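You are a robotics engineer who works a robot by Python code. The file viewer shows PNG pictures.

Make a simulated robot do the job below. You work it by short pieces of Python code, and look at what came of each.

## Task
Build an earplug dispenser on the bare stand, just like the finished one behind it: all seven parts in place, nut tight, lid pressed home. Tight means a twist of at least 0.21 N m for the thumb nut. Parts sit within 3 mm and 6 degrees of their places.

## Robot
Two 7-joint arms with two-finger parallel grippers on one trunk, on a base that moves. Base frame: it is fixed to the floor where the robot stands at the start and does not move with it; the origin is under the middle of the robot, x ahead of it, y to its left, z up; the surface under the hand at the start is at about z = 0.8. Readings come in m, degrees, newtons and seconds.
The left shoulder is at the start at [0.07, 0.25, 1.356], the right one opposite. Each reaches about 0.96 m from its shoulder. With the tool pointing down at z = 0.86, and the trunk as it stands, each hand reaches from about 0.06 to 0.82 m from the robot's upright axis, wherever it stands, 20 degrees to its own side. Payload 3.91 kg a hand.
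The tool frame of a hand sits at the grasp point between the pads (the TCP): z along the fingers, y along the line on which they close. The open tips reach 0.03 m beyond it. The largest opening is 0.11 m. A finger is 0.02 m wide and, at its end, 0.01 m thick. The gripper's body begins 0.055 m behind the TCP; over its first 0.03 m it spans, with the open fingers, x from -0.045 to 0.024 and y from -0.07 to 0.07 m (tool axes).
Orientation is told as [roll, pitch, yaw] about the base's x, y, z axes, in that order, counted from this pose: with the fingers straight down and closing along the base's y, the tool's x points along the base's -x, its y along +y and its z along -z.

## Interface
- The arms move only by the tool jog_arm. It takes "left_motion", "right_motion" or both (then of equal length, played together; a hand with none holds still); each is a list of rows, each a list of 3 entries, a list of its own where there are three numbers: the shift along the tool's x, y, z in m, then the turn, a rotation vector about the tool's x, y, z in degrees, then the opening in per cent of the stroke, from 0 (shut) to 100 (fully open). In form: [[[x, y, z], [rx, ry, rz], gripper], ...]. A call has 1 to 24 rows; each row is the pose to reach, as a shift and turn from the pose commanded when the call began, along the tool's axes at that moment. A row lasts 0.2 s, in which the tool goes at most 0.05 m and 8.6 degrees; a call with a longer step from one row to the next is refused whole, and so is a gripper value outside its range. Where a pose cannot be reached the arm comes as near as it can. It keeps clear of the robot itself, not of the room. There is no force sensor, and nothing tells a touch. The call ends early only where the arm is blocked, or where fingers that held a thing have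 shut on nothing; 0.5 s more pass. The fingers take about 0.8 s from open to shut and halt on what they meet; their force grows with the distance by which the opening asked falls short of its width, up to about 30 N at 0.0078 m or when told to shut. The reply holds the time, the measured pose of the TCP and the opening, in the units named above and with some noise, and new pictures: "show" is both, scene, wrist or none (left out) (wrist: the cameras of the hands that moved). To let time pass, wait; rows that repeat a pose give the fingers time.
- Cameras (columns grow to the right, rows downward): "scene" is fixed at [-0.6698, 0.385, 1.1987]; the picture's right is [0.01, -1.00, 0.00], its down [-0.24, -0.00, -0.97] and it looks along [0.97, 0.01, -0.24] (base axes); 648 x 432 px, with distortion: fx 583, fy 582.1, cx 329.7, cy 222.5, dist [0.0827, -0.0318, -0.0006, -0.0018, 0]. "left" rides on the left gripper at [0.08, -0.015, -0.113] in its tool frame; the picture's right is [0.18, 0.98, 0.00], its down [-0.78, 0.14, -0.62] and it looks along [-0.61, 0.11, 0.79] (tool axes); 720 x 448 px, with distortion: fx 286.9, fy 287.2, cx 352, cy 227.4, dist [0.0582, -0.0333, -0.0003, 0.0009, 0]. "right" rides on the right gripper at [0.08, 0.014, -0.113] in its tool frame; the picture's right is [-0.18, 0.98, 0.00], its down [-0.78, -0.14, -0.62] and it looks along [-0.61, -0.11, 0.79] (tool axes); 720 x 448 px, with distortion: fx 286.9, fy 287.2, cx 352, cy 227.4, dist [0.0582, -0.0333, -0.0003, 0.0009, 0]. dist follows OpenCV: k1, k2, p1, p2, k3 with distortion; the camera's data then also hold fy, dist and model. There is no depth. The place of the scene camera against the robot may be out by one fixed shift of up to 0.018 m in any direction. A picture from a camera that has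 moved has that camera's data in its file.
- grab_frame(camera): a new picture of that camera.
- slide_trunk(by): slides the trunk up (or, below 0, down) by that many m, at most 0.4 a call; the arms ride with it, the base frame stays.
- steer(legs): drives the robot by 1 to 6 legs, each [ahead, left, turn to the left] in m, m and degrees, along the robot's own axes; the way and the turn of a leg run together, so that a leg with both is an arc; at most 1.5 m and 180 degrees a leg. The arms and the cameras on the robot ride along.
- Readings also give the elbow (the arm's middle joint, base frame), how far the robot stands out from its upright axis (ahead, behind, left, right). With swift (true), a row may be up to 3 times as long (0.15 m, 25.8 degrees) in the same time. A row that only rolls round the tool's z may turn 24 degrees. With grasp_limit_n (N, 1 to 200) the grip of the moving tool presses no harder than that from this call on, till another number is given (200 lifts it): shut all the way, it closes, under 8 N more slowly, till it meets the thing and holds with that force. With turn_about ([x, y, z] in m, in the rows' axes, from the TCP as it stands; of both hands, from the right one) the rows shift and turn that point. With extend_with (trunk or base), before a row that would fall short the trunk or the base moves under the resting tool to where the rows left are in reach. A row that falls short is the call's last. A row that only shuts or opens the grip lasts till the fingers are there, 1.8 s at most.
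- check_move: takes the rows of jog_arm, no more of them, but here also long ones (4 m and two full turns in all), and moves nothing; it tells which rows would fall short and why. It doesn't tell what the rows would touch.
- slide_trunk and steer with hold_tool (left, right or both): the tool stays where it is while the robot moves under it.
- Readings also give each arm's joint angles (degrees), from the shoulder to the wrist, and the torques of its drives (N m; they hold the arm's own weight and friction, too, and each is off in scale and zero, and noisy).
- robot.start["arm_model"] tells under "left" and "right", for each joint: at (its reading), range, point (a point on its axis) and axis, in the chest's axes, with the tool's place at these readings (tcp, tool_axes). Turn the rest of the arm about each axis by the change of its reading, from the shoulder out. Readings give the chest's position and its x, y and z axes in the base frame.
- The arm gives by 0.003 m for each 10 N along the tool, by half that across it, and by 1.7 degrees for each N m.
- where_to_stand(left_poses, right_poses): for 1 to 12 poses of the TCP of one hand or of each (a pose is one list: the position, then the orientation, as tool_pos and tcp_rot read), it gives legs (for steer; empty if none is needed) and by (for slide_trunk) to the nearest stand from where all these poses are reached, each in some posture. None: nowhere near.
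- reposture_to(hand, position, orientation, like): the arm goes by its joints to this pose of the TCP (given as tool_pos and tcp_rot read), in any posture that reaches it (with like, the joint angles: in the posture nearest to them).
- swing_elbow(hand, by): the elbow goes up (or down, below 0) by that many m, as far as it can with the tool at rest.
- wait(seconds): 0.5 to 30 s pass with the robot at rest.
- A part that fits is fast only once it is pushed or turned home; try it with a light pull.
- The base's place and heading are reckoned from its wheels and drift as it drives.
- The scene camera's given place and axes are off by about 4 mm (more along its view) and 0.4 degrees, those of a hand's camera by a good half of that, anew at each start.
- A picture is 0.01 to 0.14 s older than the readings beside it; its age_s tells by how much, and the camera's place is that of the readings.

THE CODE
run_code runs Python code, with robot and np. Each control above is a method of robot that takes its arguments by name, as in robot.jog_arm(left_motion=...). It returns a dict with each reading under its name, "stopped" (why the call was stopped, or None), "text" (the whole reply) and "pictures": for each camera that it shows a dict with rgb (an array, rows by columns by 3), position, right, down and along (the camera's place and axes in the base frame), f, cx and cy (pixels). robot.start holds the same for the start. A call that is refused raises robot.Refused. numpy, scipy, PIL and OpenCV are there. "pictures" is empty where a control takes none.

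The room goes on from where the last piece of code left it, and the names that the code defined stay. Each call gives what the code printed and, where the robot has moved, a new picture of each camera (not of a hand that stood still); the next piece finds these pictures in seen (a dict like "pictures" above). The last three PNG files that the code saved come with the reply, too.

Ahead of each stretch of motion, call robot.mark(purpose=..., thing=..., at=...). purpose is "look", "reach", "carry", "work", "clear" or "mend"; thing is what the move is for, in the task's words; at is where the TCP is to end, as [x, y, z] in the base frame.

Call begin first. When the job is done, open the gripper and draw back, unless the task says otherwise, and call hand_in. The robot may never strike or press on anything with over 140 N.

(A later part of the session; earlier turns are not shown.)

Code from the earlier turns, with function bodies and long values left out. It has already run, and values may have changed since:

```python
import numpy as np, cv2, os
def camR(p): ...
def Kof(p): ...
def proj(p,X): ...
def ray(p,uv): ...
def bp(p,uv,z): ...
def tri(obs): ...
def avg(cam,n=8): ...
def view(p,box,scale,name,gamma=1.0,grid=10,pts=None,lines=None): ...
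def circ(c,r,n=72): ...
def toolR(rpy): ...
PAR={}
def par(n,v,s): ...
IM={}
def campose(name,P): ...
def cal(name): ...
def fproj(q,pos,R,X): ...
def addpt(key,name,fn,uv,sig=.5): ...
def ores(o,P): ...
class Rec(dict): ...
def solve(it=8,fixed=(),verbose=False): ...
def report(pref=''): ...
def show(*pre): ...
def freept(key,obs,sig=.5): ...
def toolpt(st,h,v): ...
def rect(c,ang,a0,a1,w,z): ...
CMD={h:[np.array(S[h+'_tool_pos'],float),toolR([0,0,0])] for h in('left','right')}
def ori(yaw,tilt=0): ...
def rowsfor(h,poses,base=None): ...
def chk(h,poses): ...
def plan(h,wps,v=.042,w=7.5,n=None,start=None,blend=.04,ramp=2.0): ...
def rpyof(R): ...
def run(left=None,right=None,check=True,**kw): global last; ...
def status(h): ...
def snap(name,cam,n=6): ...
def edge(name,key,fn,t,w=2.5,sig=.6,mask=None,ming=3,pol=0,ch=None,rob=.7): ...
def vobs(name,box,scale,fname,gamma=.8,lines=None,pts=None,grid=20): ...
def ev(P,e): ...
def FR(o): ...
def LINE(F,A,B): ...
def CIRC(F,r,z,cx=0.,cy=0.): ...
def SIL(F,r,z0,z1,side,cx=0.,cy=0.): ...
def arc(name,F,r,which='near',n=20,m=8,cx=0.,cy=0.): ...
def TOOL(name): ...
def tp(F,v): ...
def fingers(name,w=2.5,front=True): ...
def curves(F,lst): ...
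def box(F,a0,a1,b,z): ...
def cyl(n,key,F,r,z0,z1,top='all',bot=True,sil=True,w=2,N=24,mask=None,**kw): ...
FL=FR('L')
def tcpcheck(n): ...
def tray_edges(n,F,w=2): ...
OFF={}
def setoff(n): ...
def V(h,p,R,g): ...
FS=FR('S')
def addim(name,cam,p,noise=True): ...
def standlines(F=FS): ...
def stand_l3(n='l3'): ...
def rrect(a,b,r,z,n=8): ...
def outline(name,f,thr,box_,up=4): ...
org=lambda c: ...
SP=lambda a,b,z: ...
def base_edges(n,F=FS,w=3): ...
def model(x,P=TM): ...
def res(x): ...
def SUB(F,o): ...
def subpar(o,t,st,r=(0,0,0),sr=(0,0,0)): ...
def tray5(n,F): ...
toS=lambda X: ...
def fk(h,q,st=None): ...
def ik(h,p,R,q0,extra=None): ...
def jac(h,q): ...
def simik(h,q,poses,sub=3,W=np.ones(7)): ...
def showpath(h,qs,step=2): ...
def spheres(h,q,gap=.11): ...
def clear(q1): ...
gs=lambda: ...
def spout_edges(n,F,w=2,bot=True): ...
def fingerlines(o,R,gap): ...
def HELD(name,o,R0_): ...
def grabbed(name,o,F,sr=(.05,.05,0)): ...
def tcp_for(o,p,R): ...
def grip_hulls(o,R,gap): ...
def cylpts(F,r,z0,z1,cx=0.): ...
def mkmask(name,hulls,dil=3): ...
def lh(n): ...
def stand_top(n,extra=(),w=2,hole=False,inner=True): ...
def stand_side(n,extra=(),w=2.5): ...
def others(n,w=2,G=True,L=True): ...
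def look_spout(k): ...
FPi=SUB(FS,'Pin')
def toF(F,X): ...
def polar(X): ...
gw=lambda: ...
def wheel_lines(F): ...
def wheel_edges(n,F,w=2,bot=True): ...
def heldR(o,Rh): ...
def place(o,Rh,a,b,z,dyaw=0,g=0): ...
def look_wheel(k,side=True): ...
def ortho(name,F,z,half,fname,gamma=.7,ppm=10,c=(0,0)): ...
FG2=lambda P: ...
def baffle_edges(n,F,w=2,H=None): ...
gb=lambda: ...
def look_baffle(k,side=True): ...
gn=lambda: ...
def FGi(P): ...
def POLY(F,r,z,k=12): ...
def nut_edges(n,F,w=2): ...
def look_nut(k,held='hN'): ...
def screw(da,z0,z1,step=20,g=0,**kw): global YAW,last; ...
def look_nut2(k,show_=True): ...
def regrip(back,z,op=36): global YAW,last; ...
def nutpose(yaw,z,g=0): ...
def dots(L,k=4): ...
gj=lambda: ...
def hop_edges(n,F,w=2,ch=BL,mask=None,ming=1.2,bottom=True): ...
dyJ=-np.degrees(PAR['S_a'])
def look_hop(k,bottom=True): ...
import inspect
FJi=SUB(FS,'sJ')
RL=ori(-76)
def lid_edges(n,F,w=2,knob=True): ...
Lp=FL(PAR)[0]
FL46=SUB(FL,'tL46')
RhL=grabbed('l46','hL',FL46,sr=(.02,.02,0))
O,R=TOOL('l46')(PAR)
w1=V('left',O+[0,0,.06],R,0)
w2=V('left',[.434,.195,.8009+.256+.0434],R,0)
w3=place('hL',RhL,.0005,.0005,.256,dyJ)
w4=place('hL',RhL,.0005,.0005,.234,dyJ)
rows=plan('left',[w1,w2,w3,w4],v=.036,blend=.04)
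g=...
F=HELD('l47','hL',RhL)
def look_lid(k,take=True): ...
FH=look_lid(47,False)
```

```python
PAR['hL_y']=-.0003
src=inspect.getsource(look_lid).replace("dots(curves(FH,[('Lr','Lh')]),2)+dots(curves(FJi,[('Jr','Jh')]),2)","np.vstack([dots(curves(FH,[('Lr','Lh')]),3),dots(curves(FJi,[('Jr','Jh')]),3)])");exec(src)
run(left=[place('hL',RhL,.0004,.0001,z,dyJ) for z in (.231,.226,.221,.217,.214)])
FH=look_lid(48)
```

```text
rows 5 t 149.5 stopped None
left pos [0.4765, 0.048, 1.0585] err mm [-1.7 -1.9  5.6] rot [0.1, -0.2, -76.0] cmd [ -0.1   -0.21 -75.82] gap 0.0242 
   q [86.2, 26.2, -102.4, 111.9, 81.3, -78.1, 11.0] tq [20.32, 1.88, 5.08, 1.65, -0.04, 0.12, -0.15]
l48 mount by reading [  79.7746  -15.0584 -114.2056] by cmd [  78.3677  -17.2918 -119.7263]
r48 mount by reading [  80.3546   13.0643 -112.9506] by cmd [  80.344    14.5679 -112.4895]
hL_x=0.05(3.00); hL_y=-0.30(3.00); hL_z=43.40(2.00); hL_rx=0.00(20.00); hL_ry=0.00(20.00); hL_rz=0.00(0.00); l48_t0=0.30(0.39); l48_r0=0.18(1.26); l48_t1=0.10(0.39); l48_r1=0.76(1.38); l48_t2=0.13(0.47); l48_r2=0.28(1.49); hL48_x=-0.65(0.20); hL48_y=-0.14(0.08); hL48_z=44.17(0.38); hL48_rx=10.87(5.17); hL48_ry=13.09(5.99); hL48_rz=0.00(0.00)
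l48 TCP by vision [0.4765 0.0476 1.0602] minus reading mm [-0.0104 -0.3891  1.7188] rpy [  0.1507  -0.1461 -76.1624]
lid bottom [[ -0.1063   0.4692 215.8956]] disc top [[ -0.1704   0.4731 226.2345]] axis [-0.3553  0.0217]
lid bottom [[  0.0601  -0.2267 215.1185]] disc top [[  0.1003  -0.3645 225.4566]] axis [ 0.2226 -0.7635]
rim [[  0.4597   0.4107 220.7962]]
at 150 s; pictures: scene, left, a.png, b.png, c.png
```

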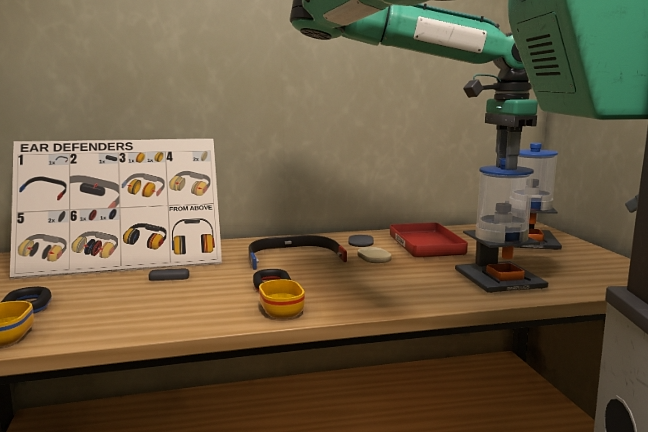

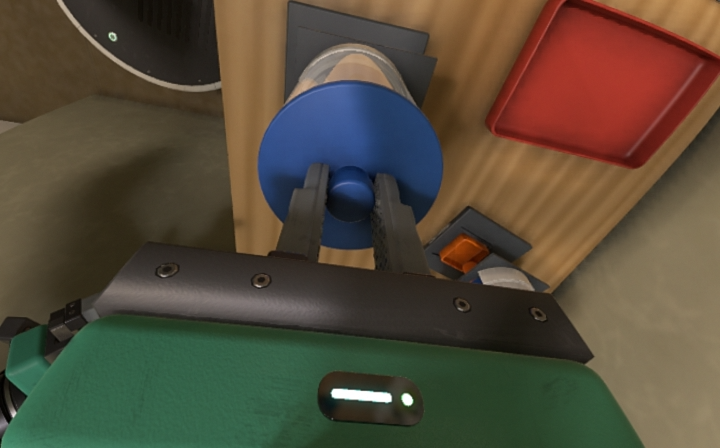

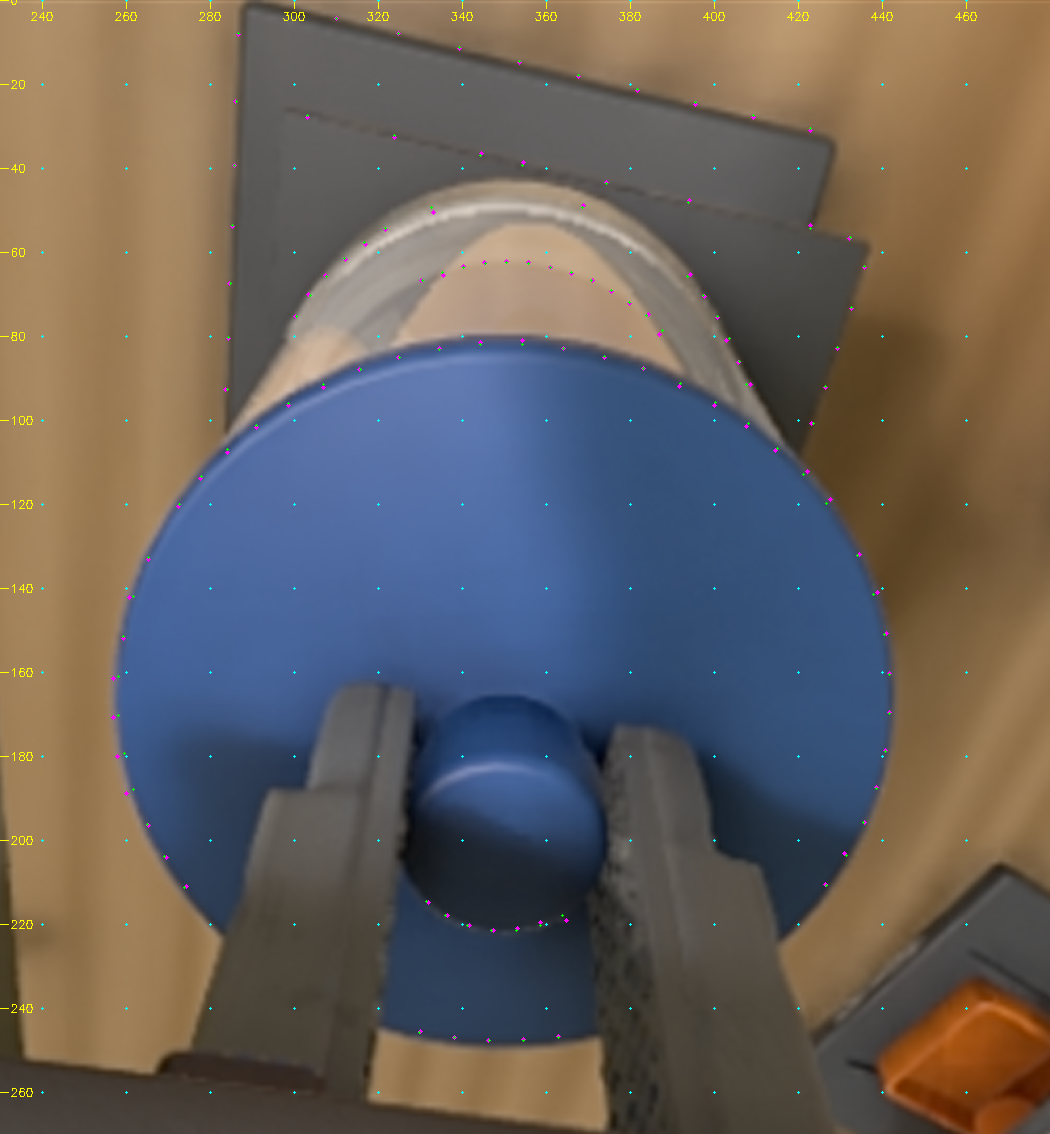

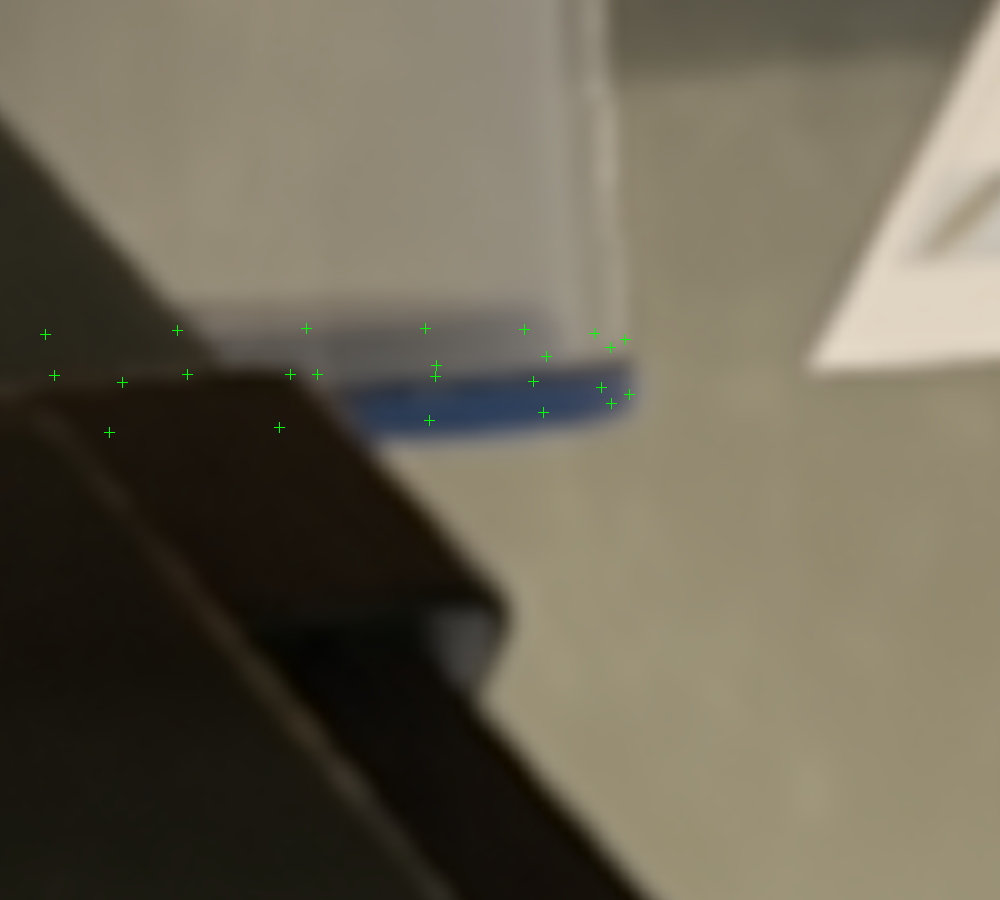

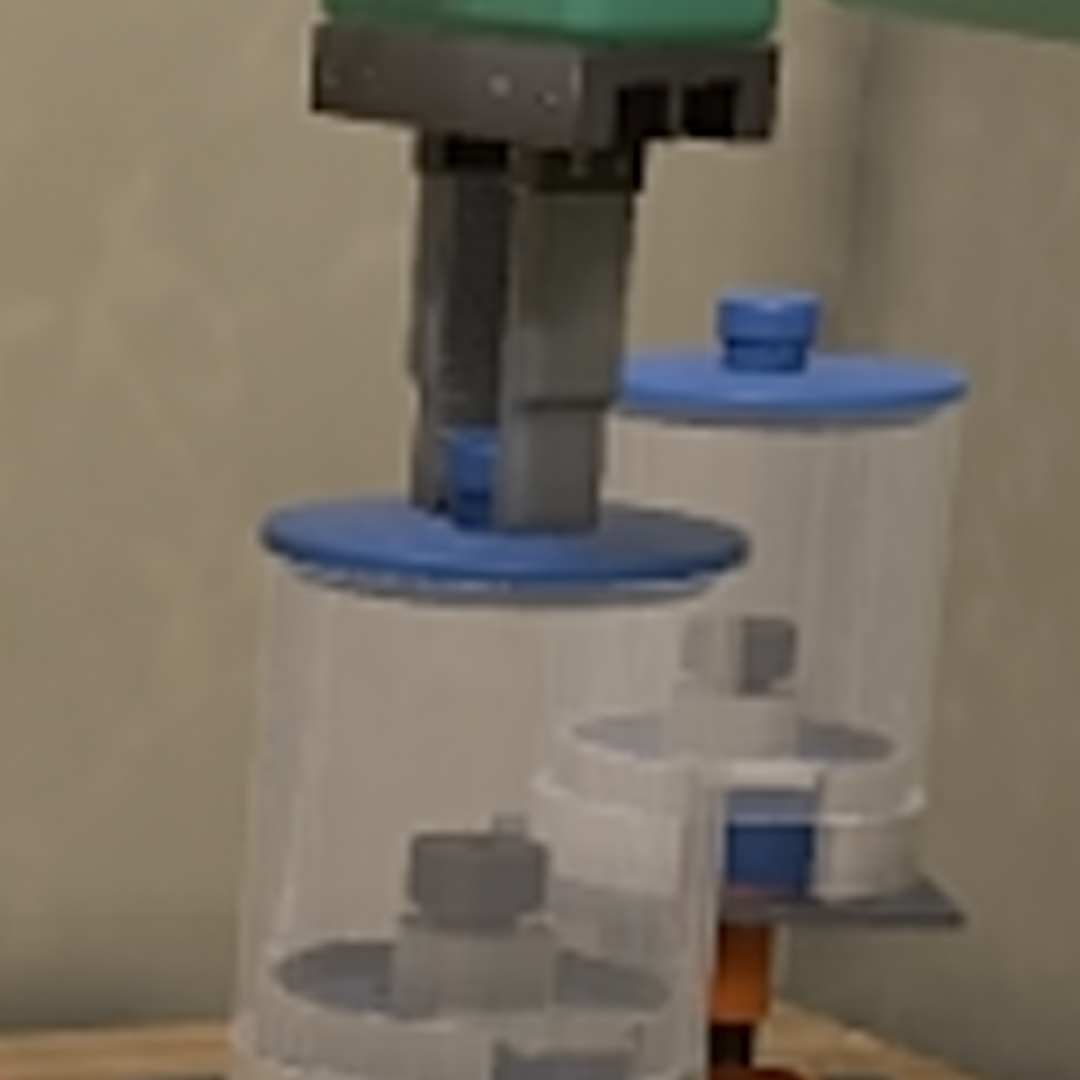

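```python
pL0,RL0=CMD['left'][0].copy(),CMD['left'][1].copy()
robot.mark(purpose='work',thing='lid',at=[float(x) for x in SP(0,0,.2145+.0434)])
run(left=[(pL0-[0,0,d],RL0,0) for d in (.0025,.005,.007,.0085)])
FH=look_lid(49)
```

```text
rows 4 t 150.5 stopped None
left pos [0.4779, 0.0483, 1.058] err mm [-0.3 -1.6 13.6] rot [0.1, -0.3, -76.0] cmd [ -0.1   -0.21 -75.82] gap 0.0242 
   q [85.9, 26.1, -102.3, 111.7, 81.1, -78.0, 10.9] tq [12.13, 0.94, 0.27, 0.32, -0.24, 0.42, -0.22]
l49 mount by reading [  79.4332  -16.9514 -113.4472] by cmd [  78.1482  -17.7661 -126.8247]
r49 mount by reading [  81.0609   12.966  -113.6983] by cmd [  80.4829   14.93   -112.7122]
hL_x=0.05(3.00); hL_y=-0.30(3.00); hL_z=43.40(2.00); hL_rx=0.00(20.00); hL_ry=0.00(20.00); hL_rz=0.00(0.00); l49_t0=0.21(0.39); l49_r0=0.31(1.26); l49_t1=0.13(0.39); l49_r1=0.87(1.38); l49_t2=0.02(0.47); l49_r2=0.14(1.51); hL49_x=-0.50(0.20); hL49_y=-0.15(0.08); hL49_z=44.15(0.38); hL49_rx=10.82(5.09); hL49_ry=12.59(5.88); hL49_rz=0.00(0.00)
l49 TCP by vision [0.4763 0.0472 1.059 ] minus reading mm [-1.6253 -1.1156  1.0304] rpy [  0.2331  -0.2349 -76.1156]
lid bottom [[ -0.3459   0.0285 214.7013]] disc top [[ -0.425    0.0484 225.0491]] axis [-0.4379  0.11  ]
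lid bottom [[ -0.1957  -0.5278 213.9508]] disc top [[ -0.1751  -0.6479 224.2983]] axis [ 0.1139 -0.6647]
rim [[  0.4607   0.4002 220.7697]]
at 151 s; pictures: scene, a.png, b.png, c.png
```

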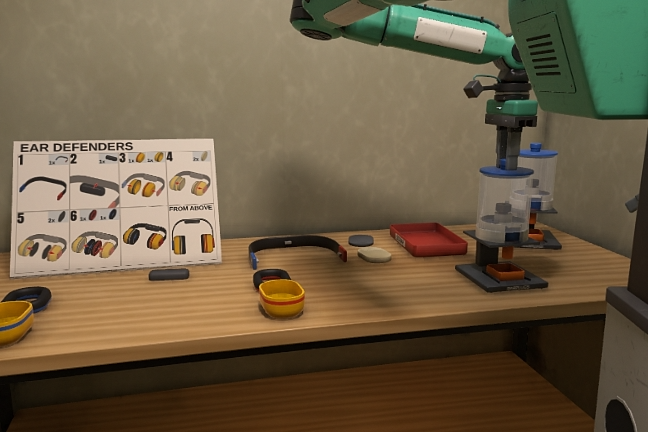

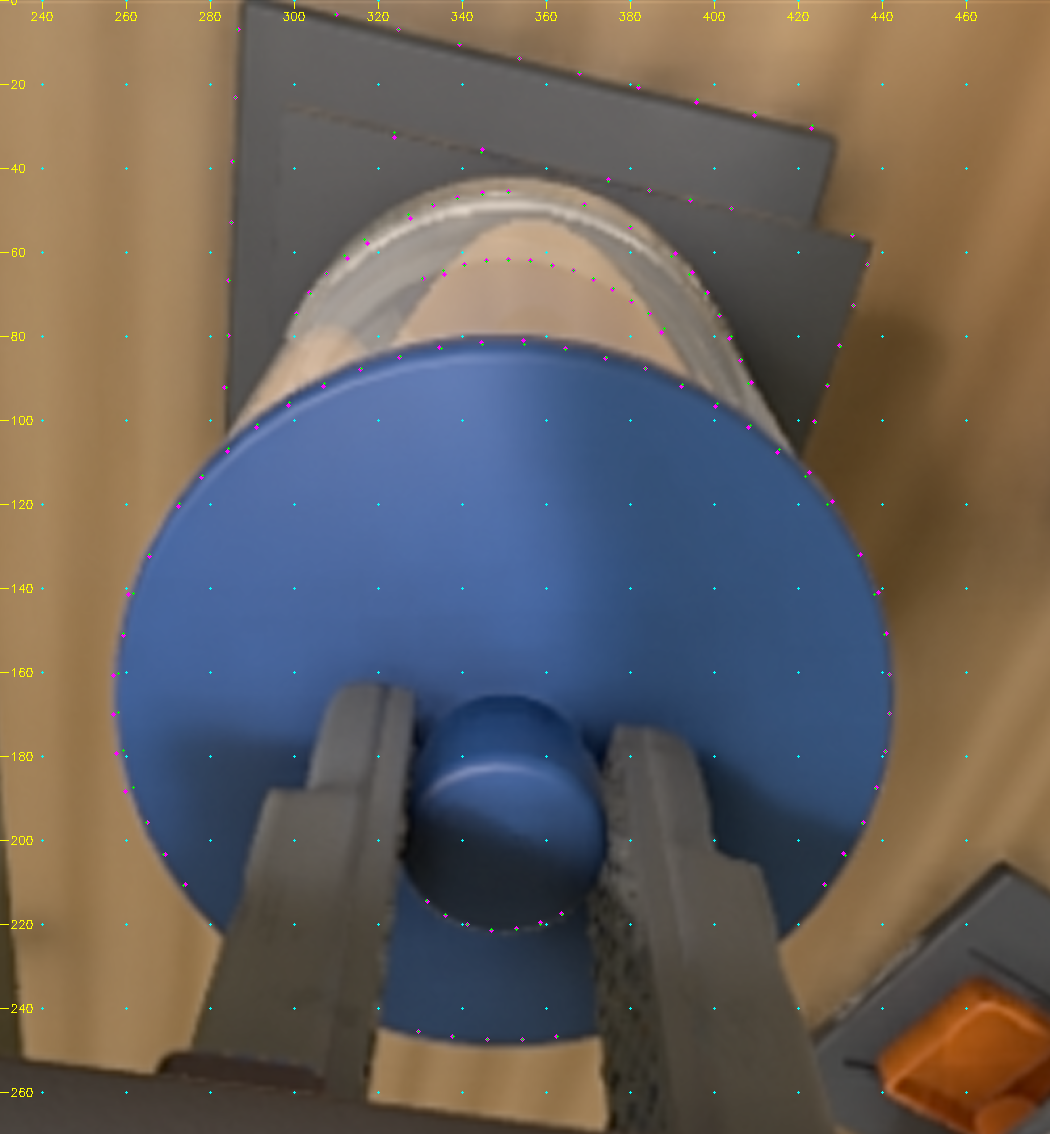

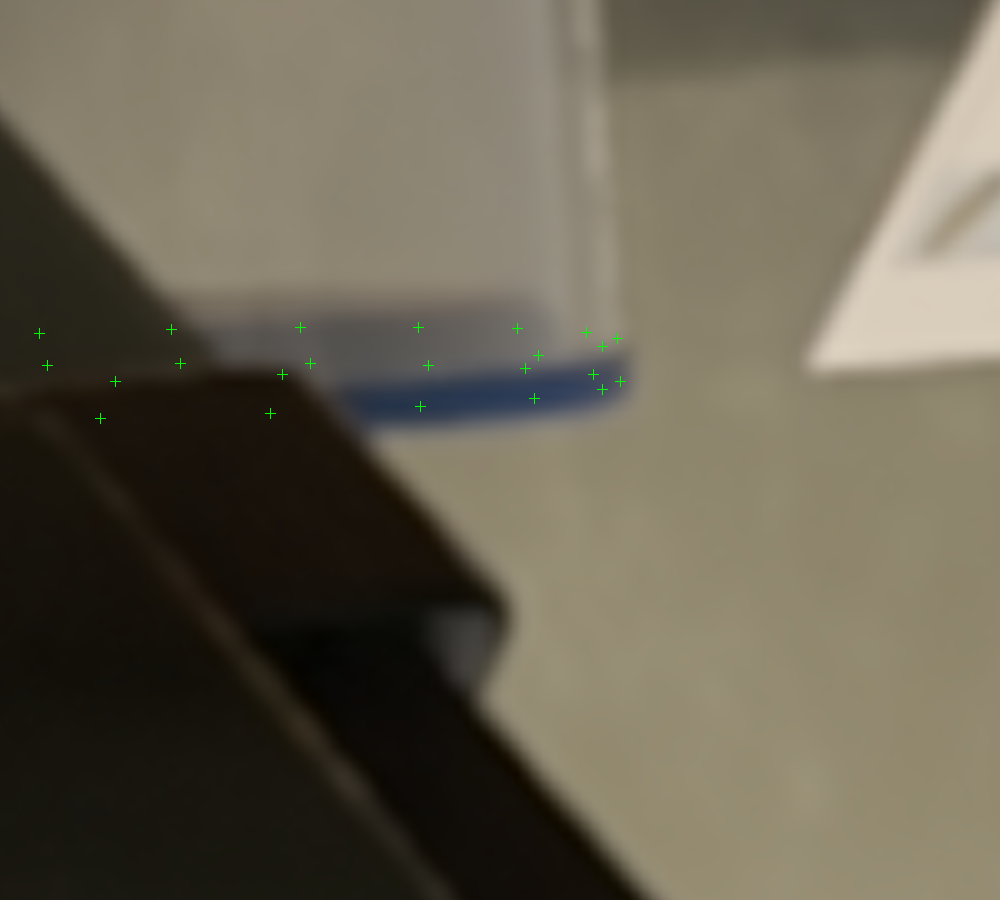

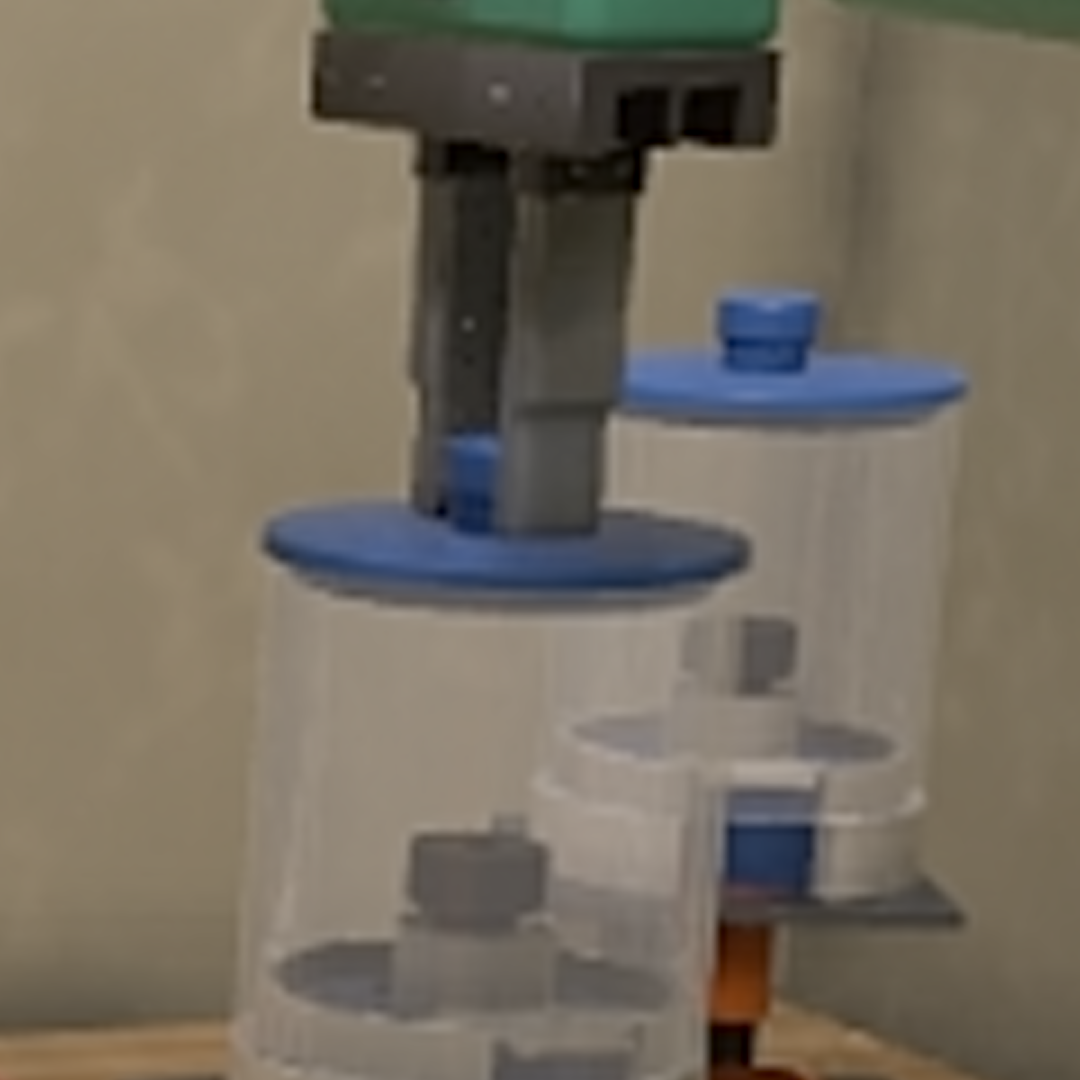

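```python
run(left=[(pL0+[0,0,d],RL0,0) for d in (-.005,0,.0035,.0053)])
FH=look_lid(50)
from PIL import Image
def crop(n,b,s,g=.8):
    a=(np.clip(np.asarray(IM[n]['rgb'],float)/255,0,1)**g*255).astype(np.uint8)[b[1]:b[3],b[0]:b[2]]
    return cv2.resize(a,None,fx=s,fy=s,interpolation=cv2.INTER_CUBIC)
Image.fromarray(np.hstack([crop(n,(530,90,620,260),6) for n in('r49','r50')])).save('b.png')
```

```text
rows 4 t 151.8 stopped None
left pos [0.4776, 0.0488, 1.0596] err mm [-0.6 -1.1  1.4] rot [0.0, -0.1, -75.9] cmd [ -0.1   -0.21 -75.82] gap 0.0242 
   q [87.0, 26.1, -102.9, 112.1, 82.0, -77.8, 11.3] tq [23.96, 0.73, 9.09, 2.62, 0.17, -0.01, -0.18]
l50 mount by reading [  78.1333  -15.4836 -113.9365] by cmd [  77.0233  -16.39   -115.4229]
r50 mount by reading [  82.8622   11.9078 -113.5658] by cmd [  80.893    12.1351 -112.6901]
hL_x=0.05(3.00); hL_y=-0.30(3.00); hL_z=43.40(2.00); hL_rx=0.00(20.00); hL_ry=0.00(20.00); hL_rz=0.00(0.00); l50_t0=0.33(0.39); l50_r0=2.18(1.25); l50_t1=-0.70(0.39); l50_r1=0.86(1.37); l50_t2=-0.51(0.47); l50_r2=0.43(1.49); hL50_x=-0.41(0.19); hL50_y=-0.15(0.08); hL50_z=44.03(0.37); hL50_rx=9.98(5.02); hL50_ry=13.08(5.83); hL50_rz=0.00(0.00)
l50 TCP by vision [0.4771 0.0476 1.061 ] minus reading mm [-0.5361 -1.2353  1.3898] rpy [ -0.0132  -0.0621 -76.0879]
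lid bottom [[  0.3402   0.3753 216.67  ]] disc top [[  0.3057   0.364  227.0223]] axis [-0.1912 -0.0624]
lid bottom [[  0.4936  -0.0857 216.0332]] disc top [[  0.5658  -0.2297 226.3844]] axis [ 0.3996 -0.7968]
rim [[  0.4614   0.3954 220.7665]]
at 152 s; pictures: scene, a.png, c.png, b.png
```

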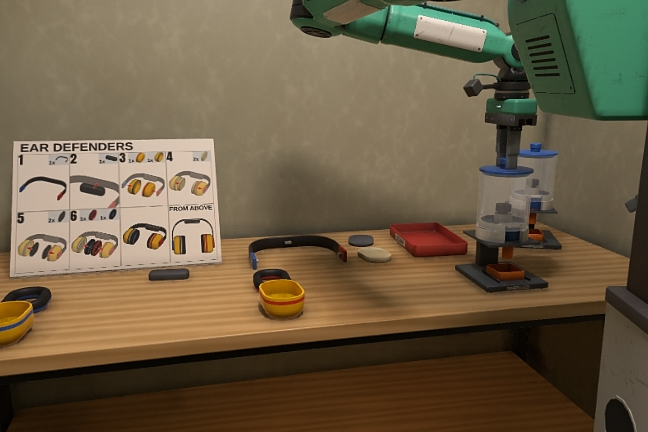

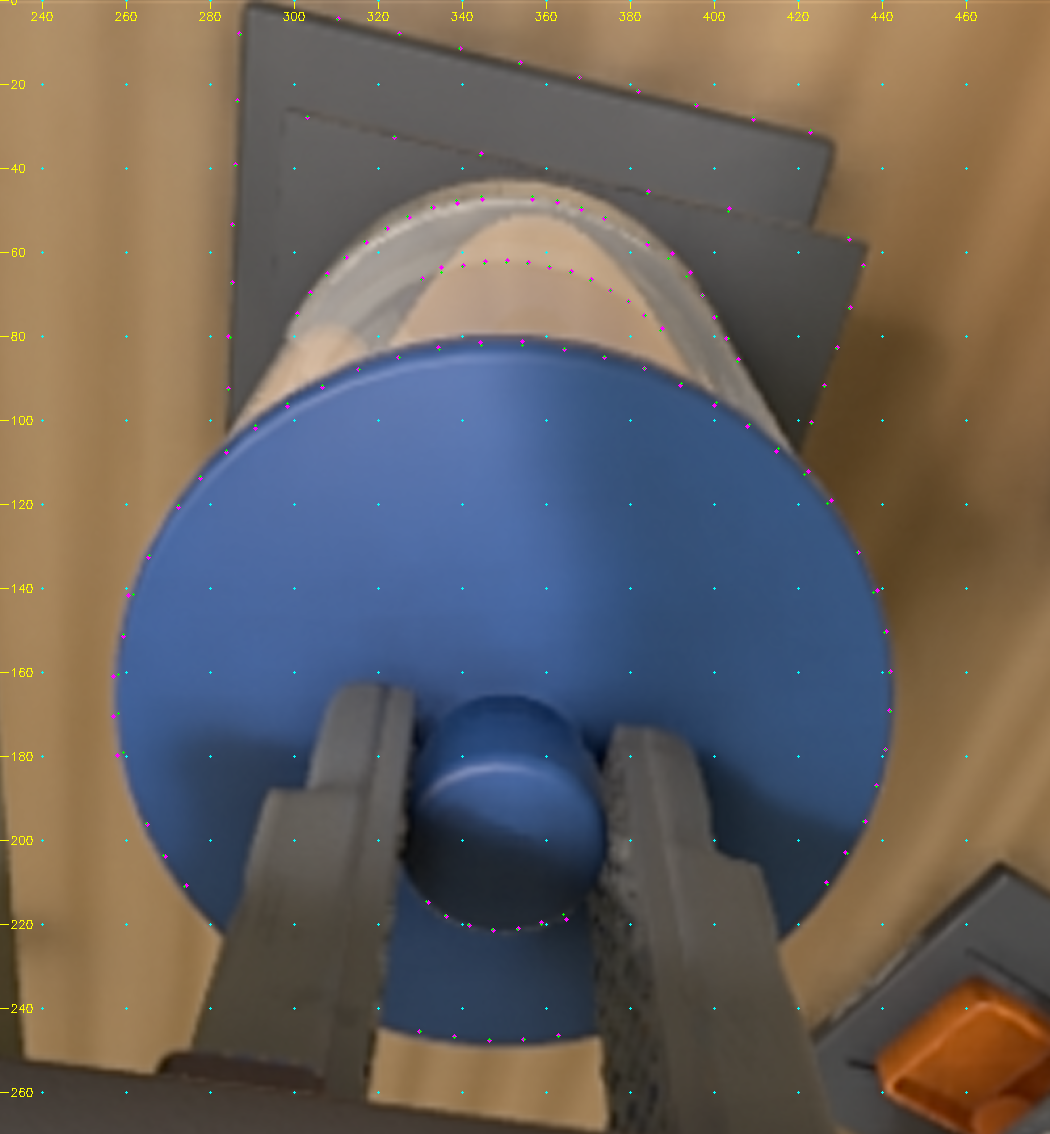

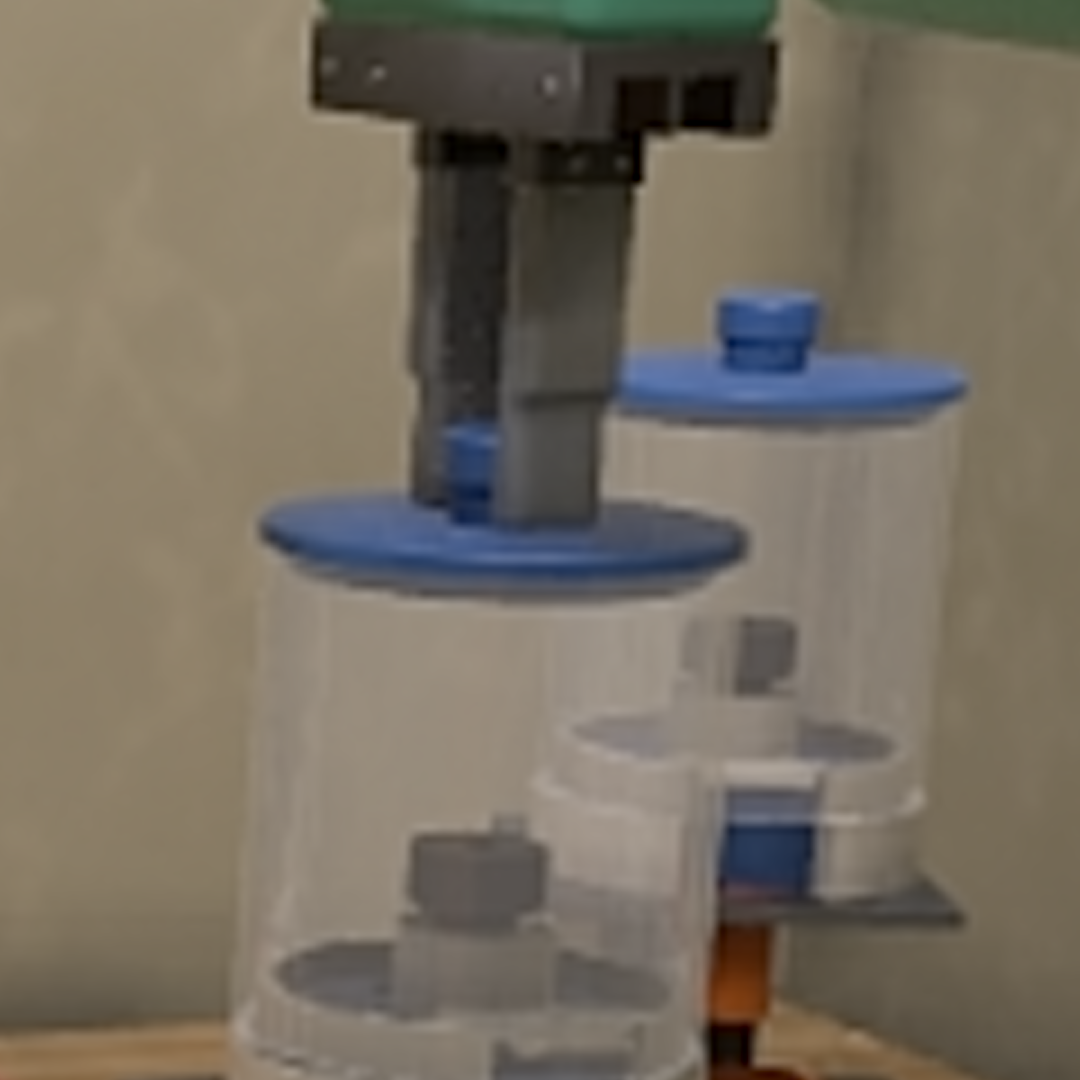

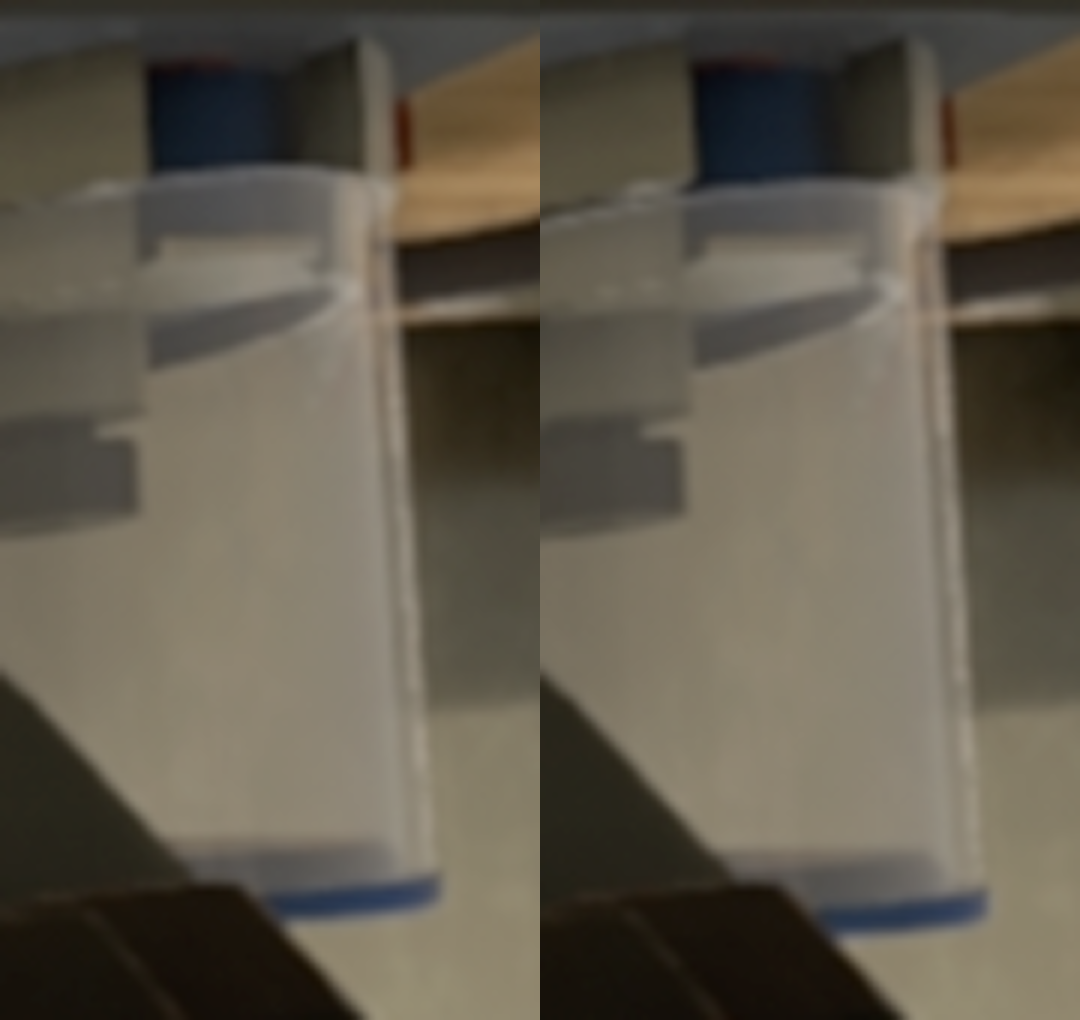

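```python
run(left=[(pL0+[0,0,d],RL0,0) for d in (.002,-.001)])
FH=look_lid(51)
Image.fromarray(np.hstack([crop(n,(530,90,620,260),5) for n in('r49','r50','r51')])).save('b.png')
```

```text
rows 2 t 152.4 stopped None
left pos [0.4759, 0.0494, 1.0586] err mm [-2.3 -0.5  6.7] rot [0.1, -0.2, -76.0] cmd [ -0.1   -0.21 -75.82] gap 0.0242 
   q [86.7, 26.2, -103.0, 112.0, 81.5, -77.5, 11.1] tq [19.7, 0.28, 6.5, 1.56, 0.02, 0.21, -0.15]
l51 mount by reading [  78.8079  -14.4773 -113.3012] by cmd [  78.8996  -16.9513 -119.9289]
r51 mount by reading [  81.3587   12.0605 -114.4081] by cmd [  79.829    13.2977 -114.2478]
hL_x=0.05(3.00); hL_y=-0.30(3.00); hL_z=43.40(2.00); hL_rx=0.00(20.00); hL_ry=0.00(20.00); hL_rz=0.00(0.00); l51_t0=0.53(0.39); l51_r0=0.65(1.25); l51_t1=-0.39(0.38); l51_r1=1.17(1.37); l51_t2=0.07(0.46); l51_r2=0.83(1.49); hL51_x=-0.28(0.19); hL51_y=-0.26(0.09); hL51_z=43.68(0.38); hL51_rx=9.16(5.06); hL51_ry=20.55(6.34); hL51_rz=0.00(0.00)
l51 TCP by vision [0.4768 0.0486 1.0592] minus reading mm [ 0.9222 -0.795   0.5553] rpy [  0.0857  -0.2144 -76.0437]
lid bottom [[  0.4517   1.337  214.8334]] disc top [[  0.3992   1.3532 225.1974]] axis [-0.2906  0.0895]
lid bottom [[  0.4887   1.0063 214.5496]] disc top [[  0.6203   0.8794 224.9121]] axis [ 0.7273 -0.7011]
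rim [[  0.4625   0.3995 220.7807]]
at 152 s; pictures: scene, a.png, c.png, b.png
```

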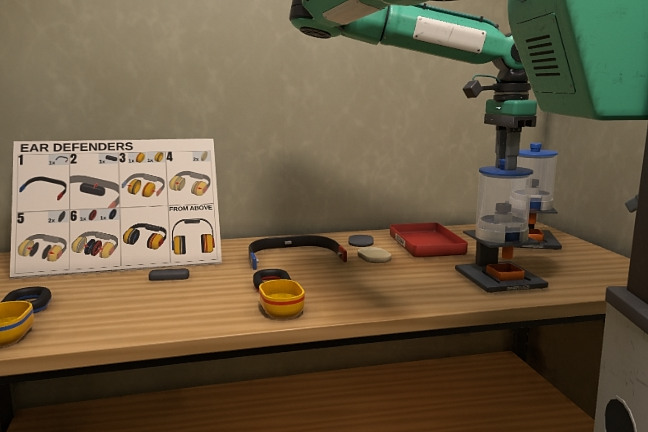

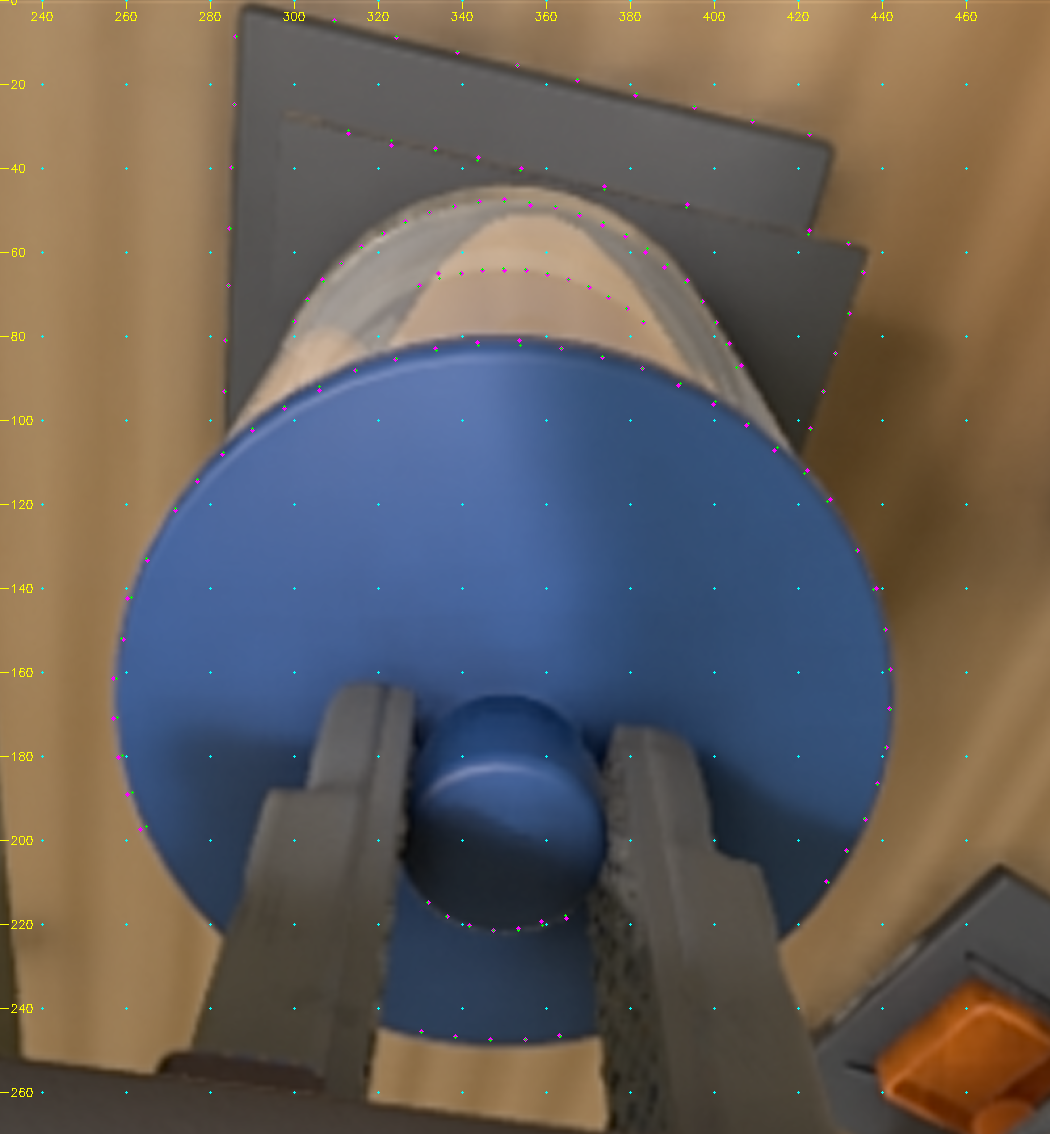

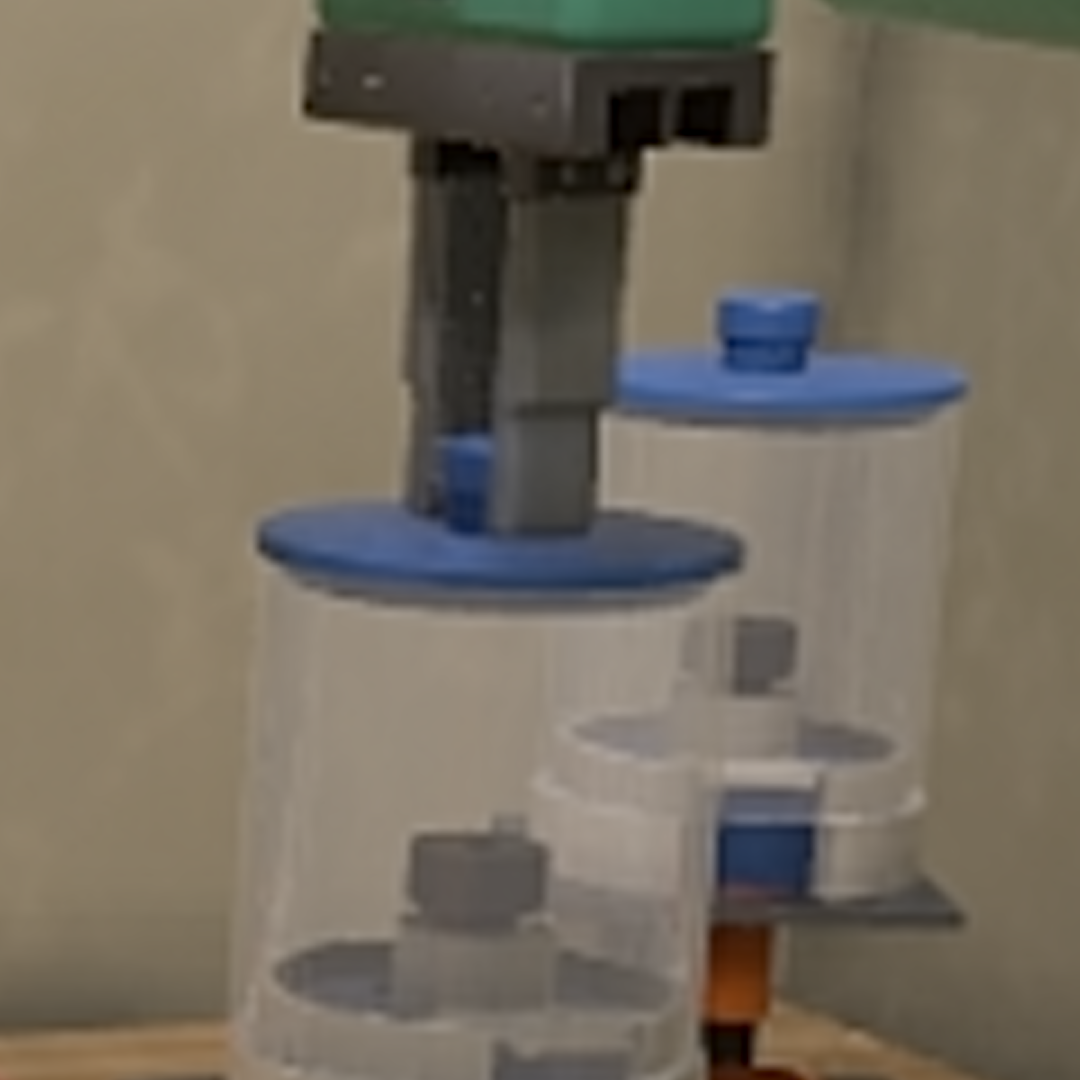

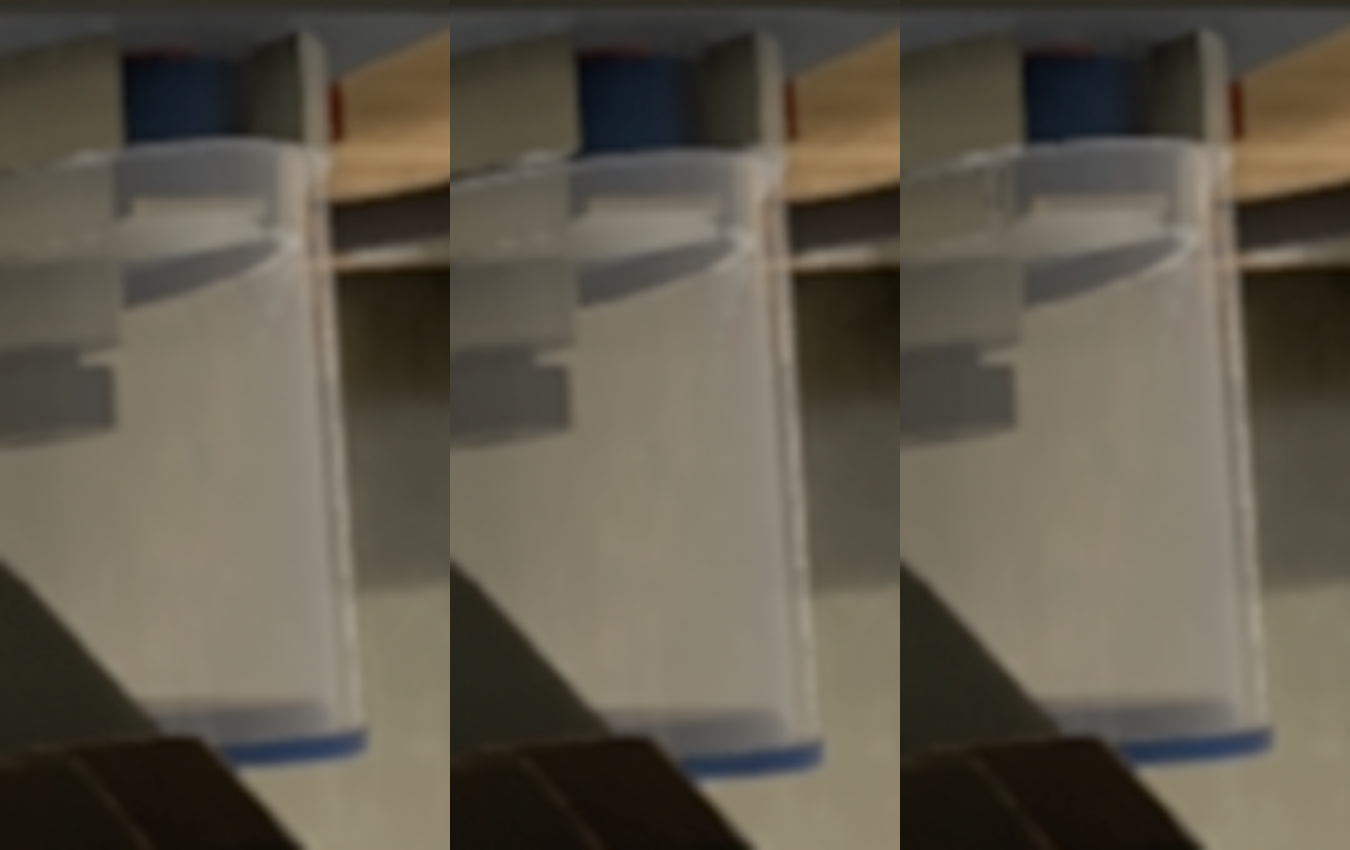

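```python
p1=pL0+[0,0,.001];pe=np.array([.44,.16,1.14])
robot.mark(purpose='clear',thing='lid',at=[float(x) for x in pe])
rows=[(p1,RL0,0),(p1,RL0,50)]+plan('left',[(p1+[0,0,.06],RL0,70),(pe,RL0,100)],v=.032,start=(p1,RL0,50),blend=.025)
run(left=rows)
snap('l52','left',10);snap('r52','right',10);snap('s52','scene',12)
Image.fromarray(crop('s52',(440,130,580,300),7)).save('a.png')
Image.fromarray(crop('r52',(280,0,720,280),3)[::-1,::-1]).save('b.png')
Image.fromarray(crop('l52',(220,80,560,330),4)).save('c.png')
```

```text
rows 10 t 155.2 stopped None
left pos [0.4394, 0.1587, 1.1413] err mm [-0.6 -1.3  1.3] rot [0.0, -0.5, -76.0] cmd [ -0.1   -0.21 -75.82] gap 0.1085 
   q [95.0, 45.3, -99.4, 127.6, 89.1, -82.8, 6.0] tq [20.61, 0.11, 7.86, 1.24, 0.2, -0.12, -0.11]
l52 mount by reading [  79.7028  -15.7431 -115.2999] by cmd [  79.2077  -16.5998 -116.1671]
r52 mount by reading [  81.1421   14.0524 -113.2969] by cmd [  79.771    14.1797 -112.0412]
at 155 s; pictures: scene, left, a.png, b.png, c.png
```

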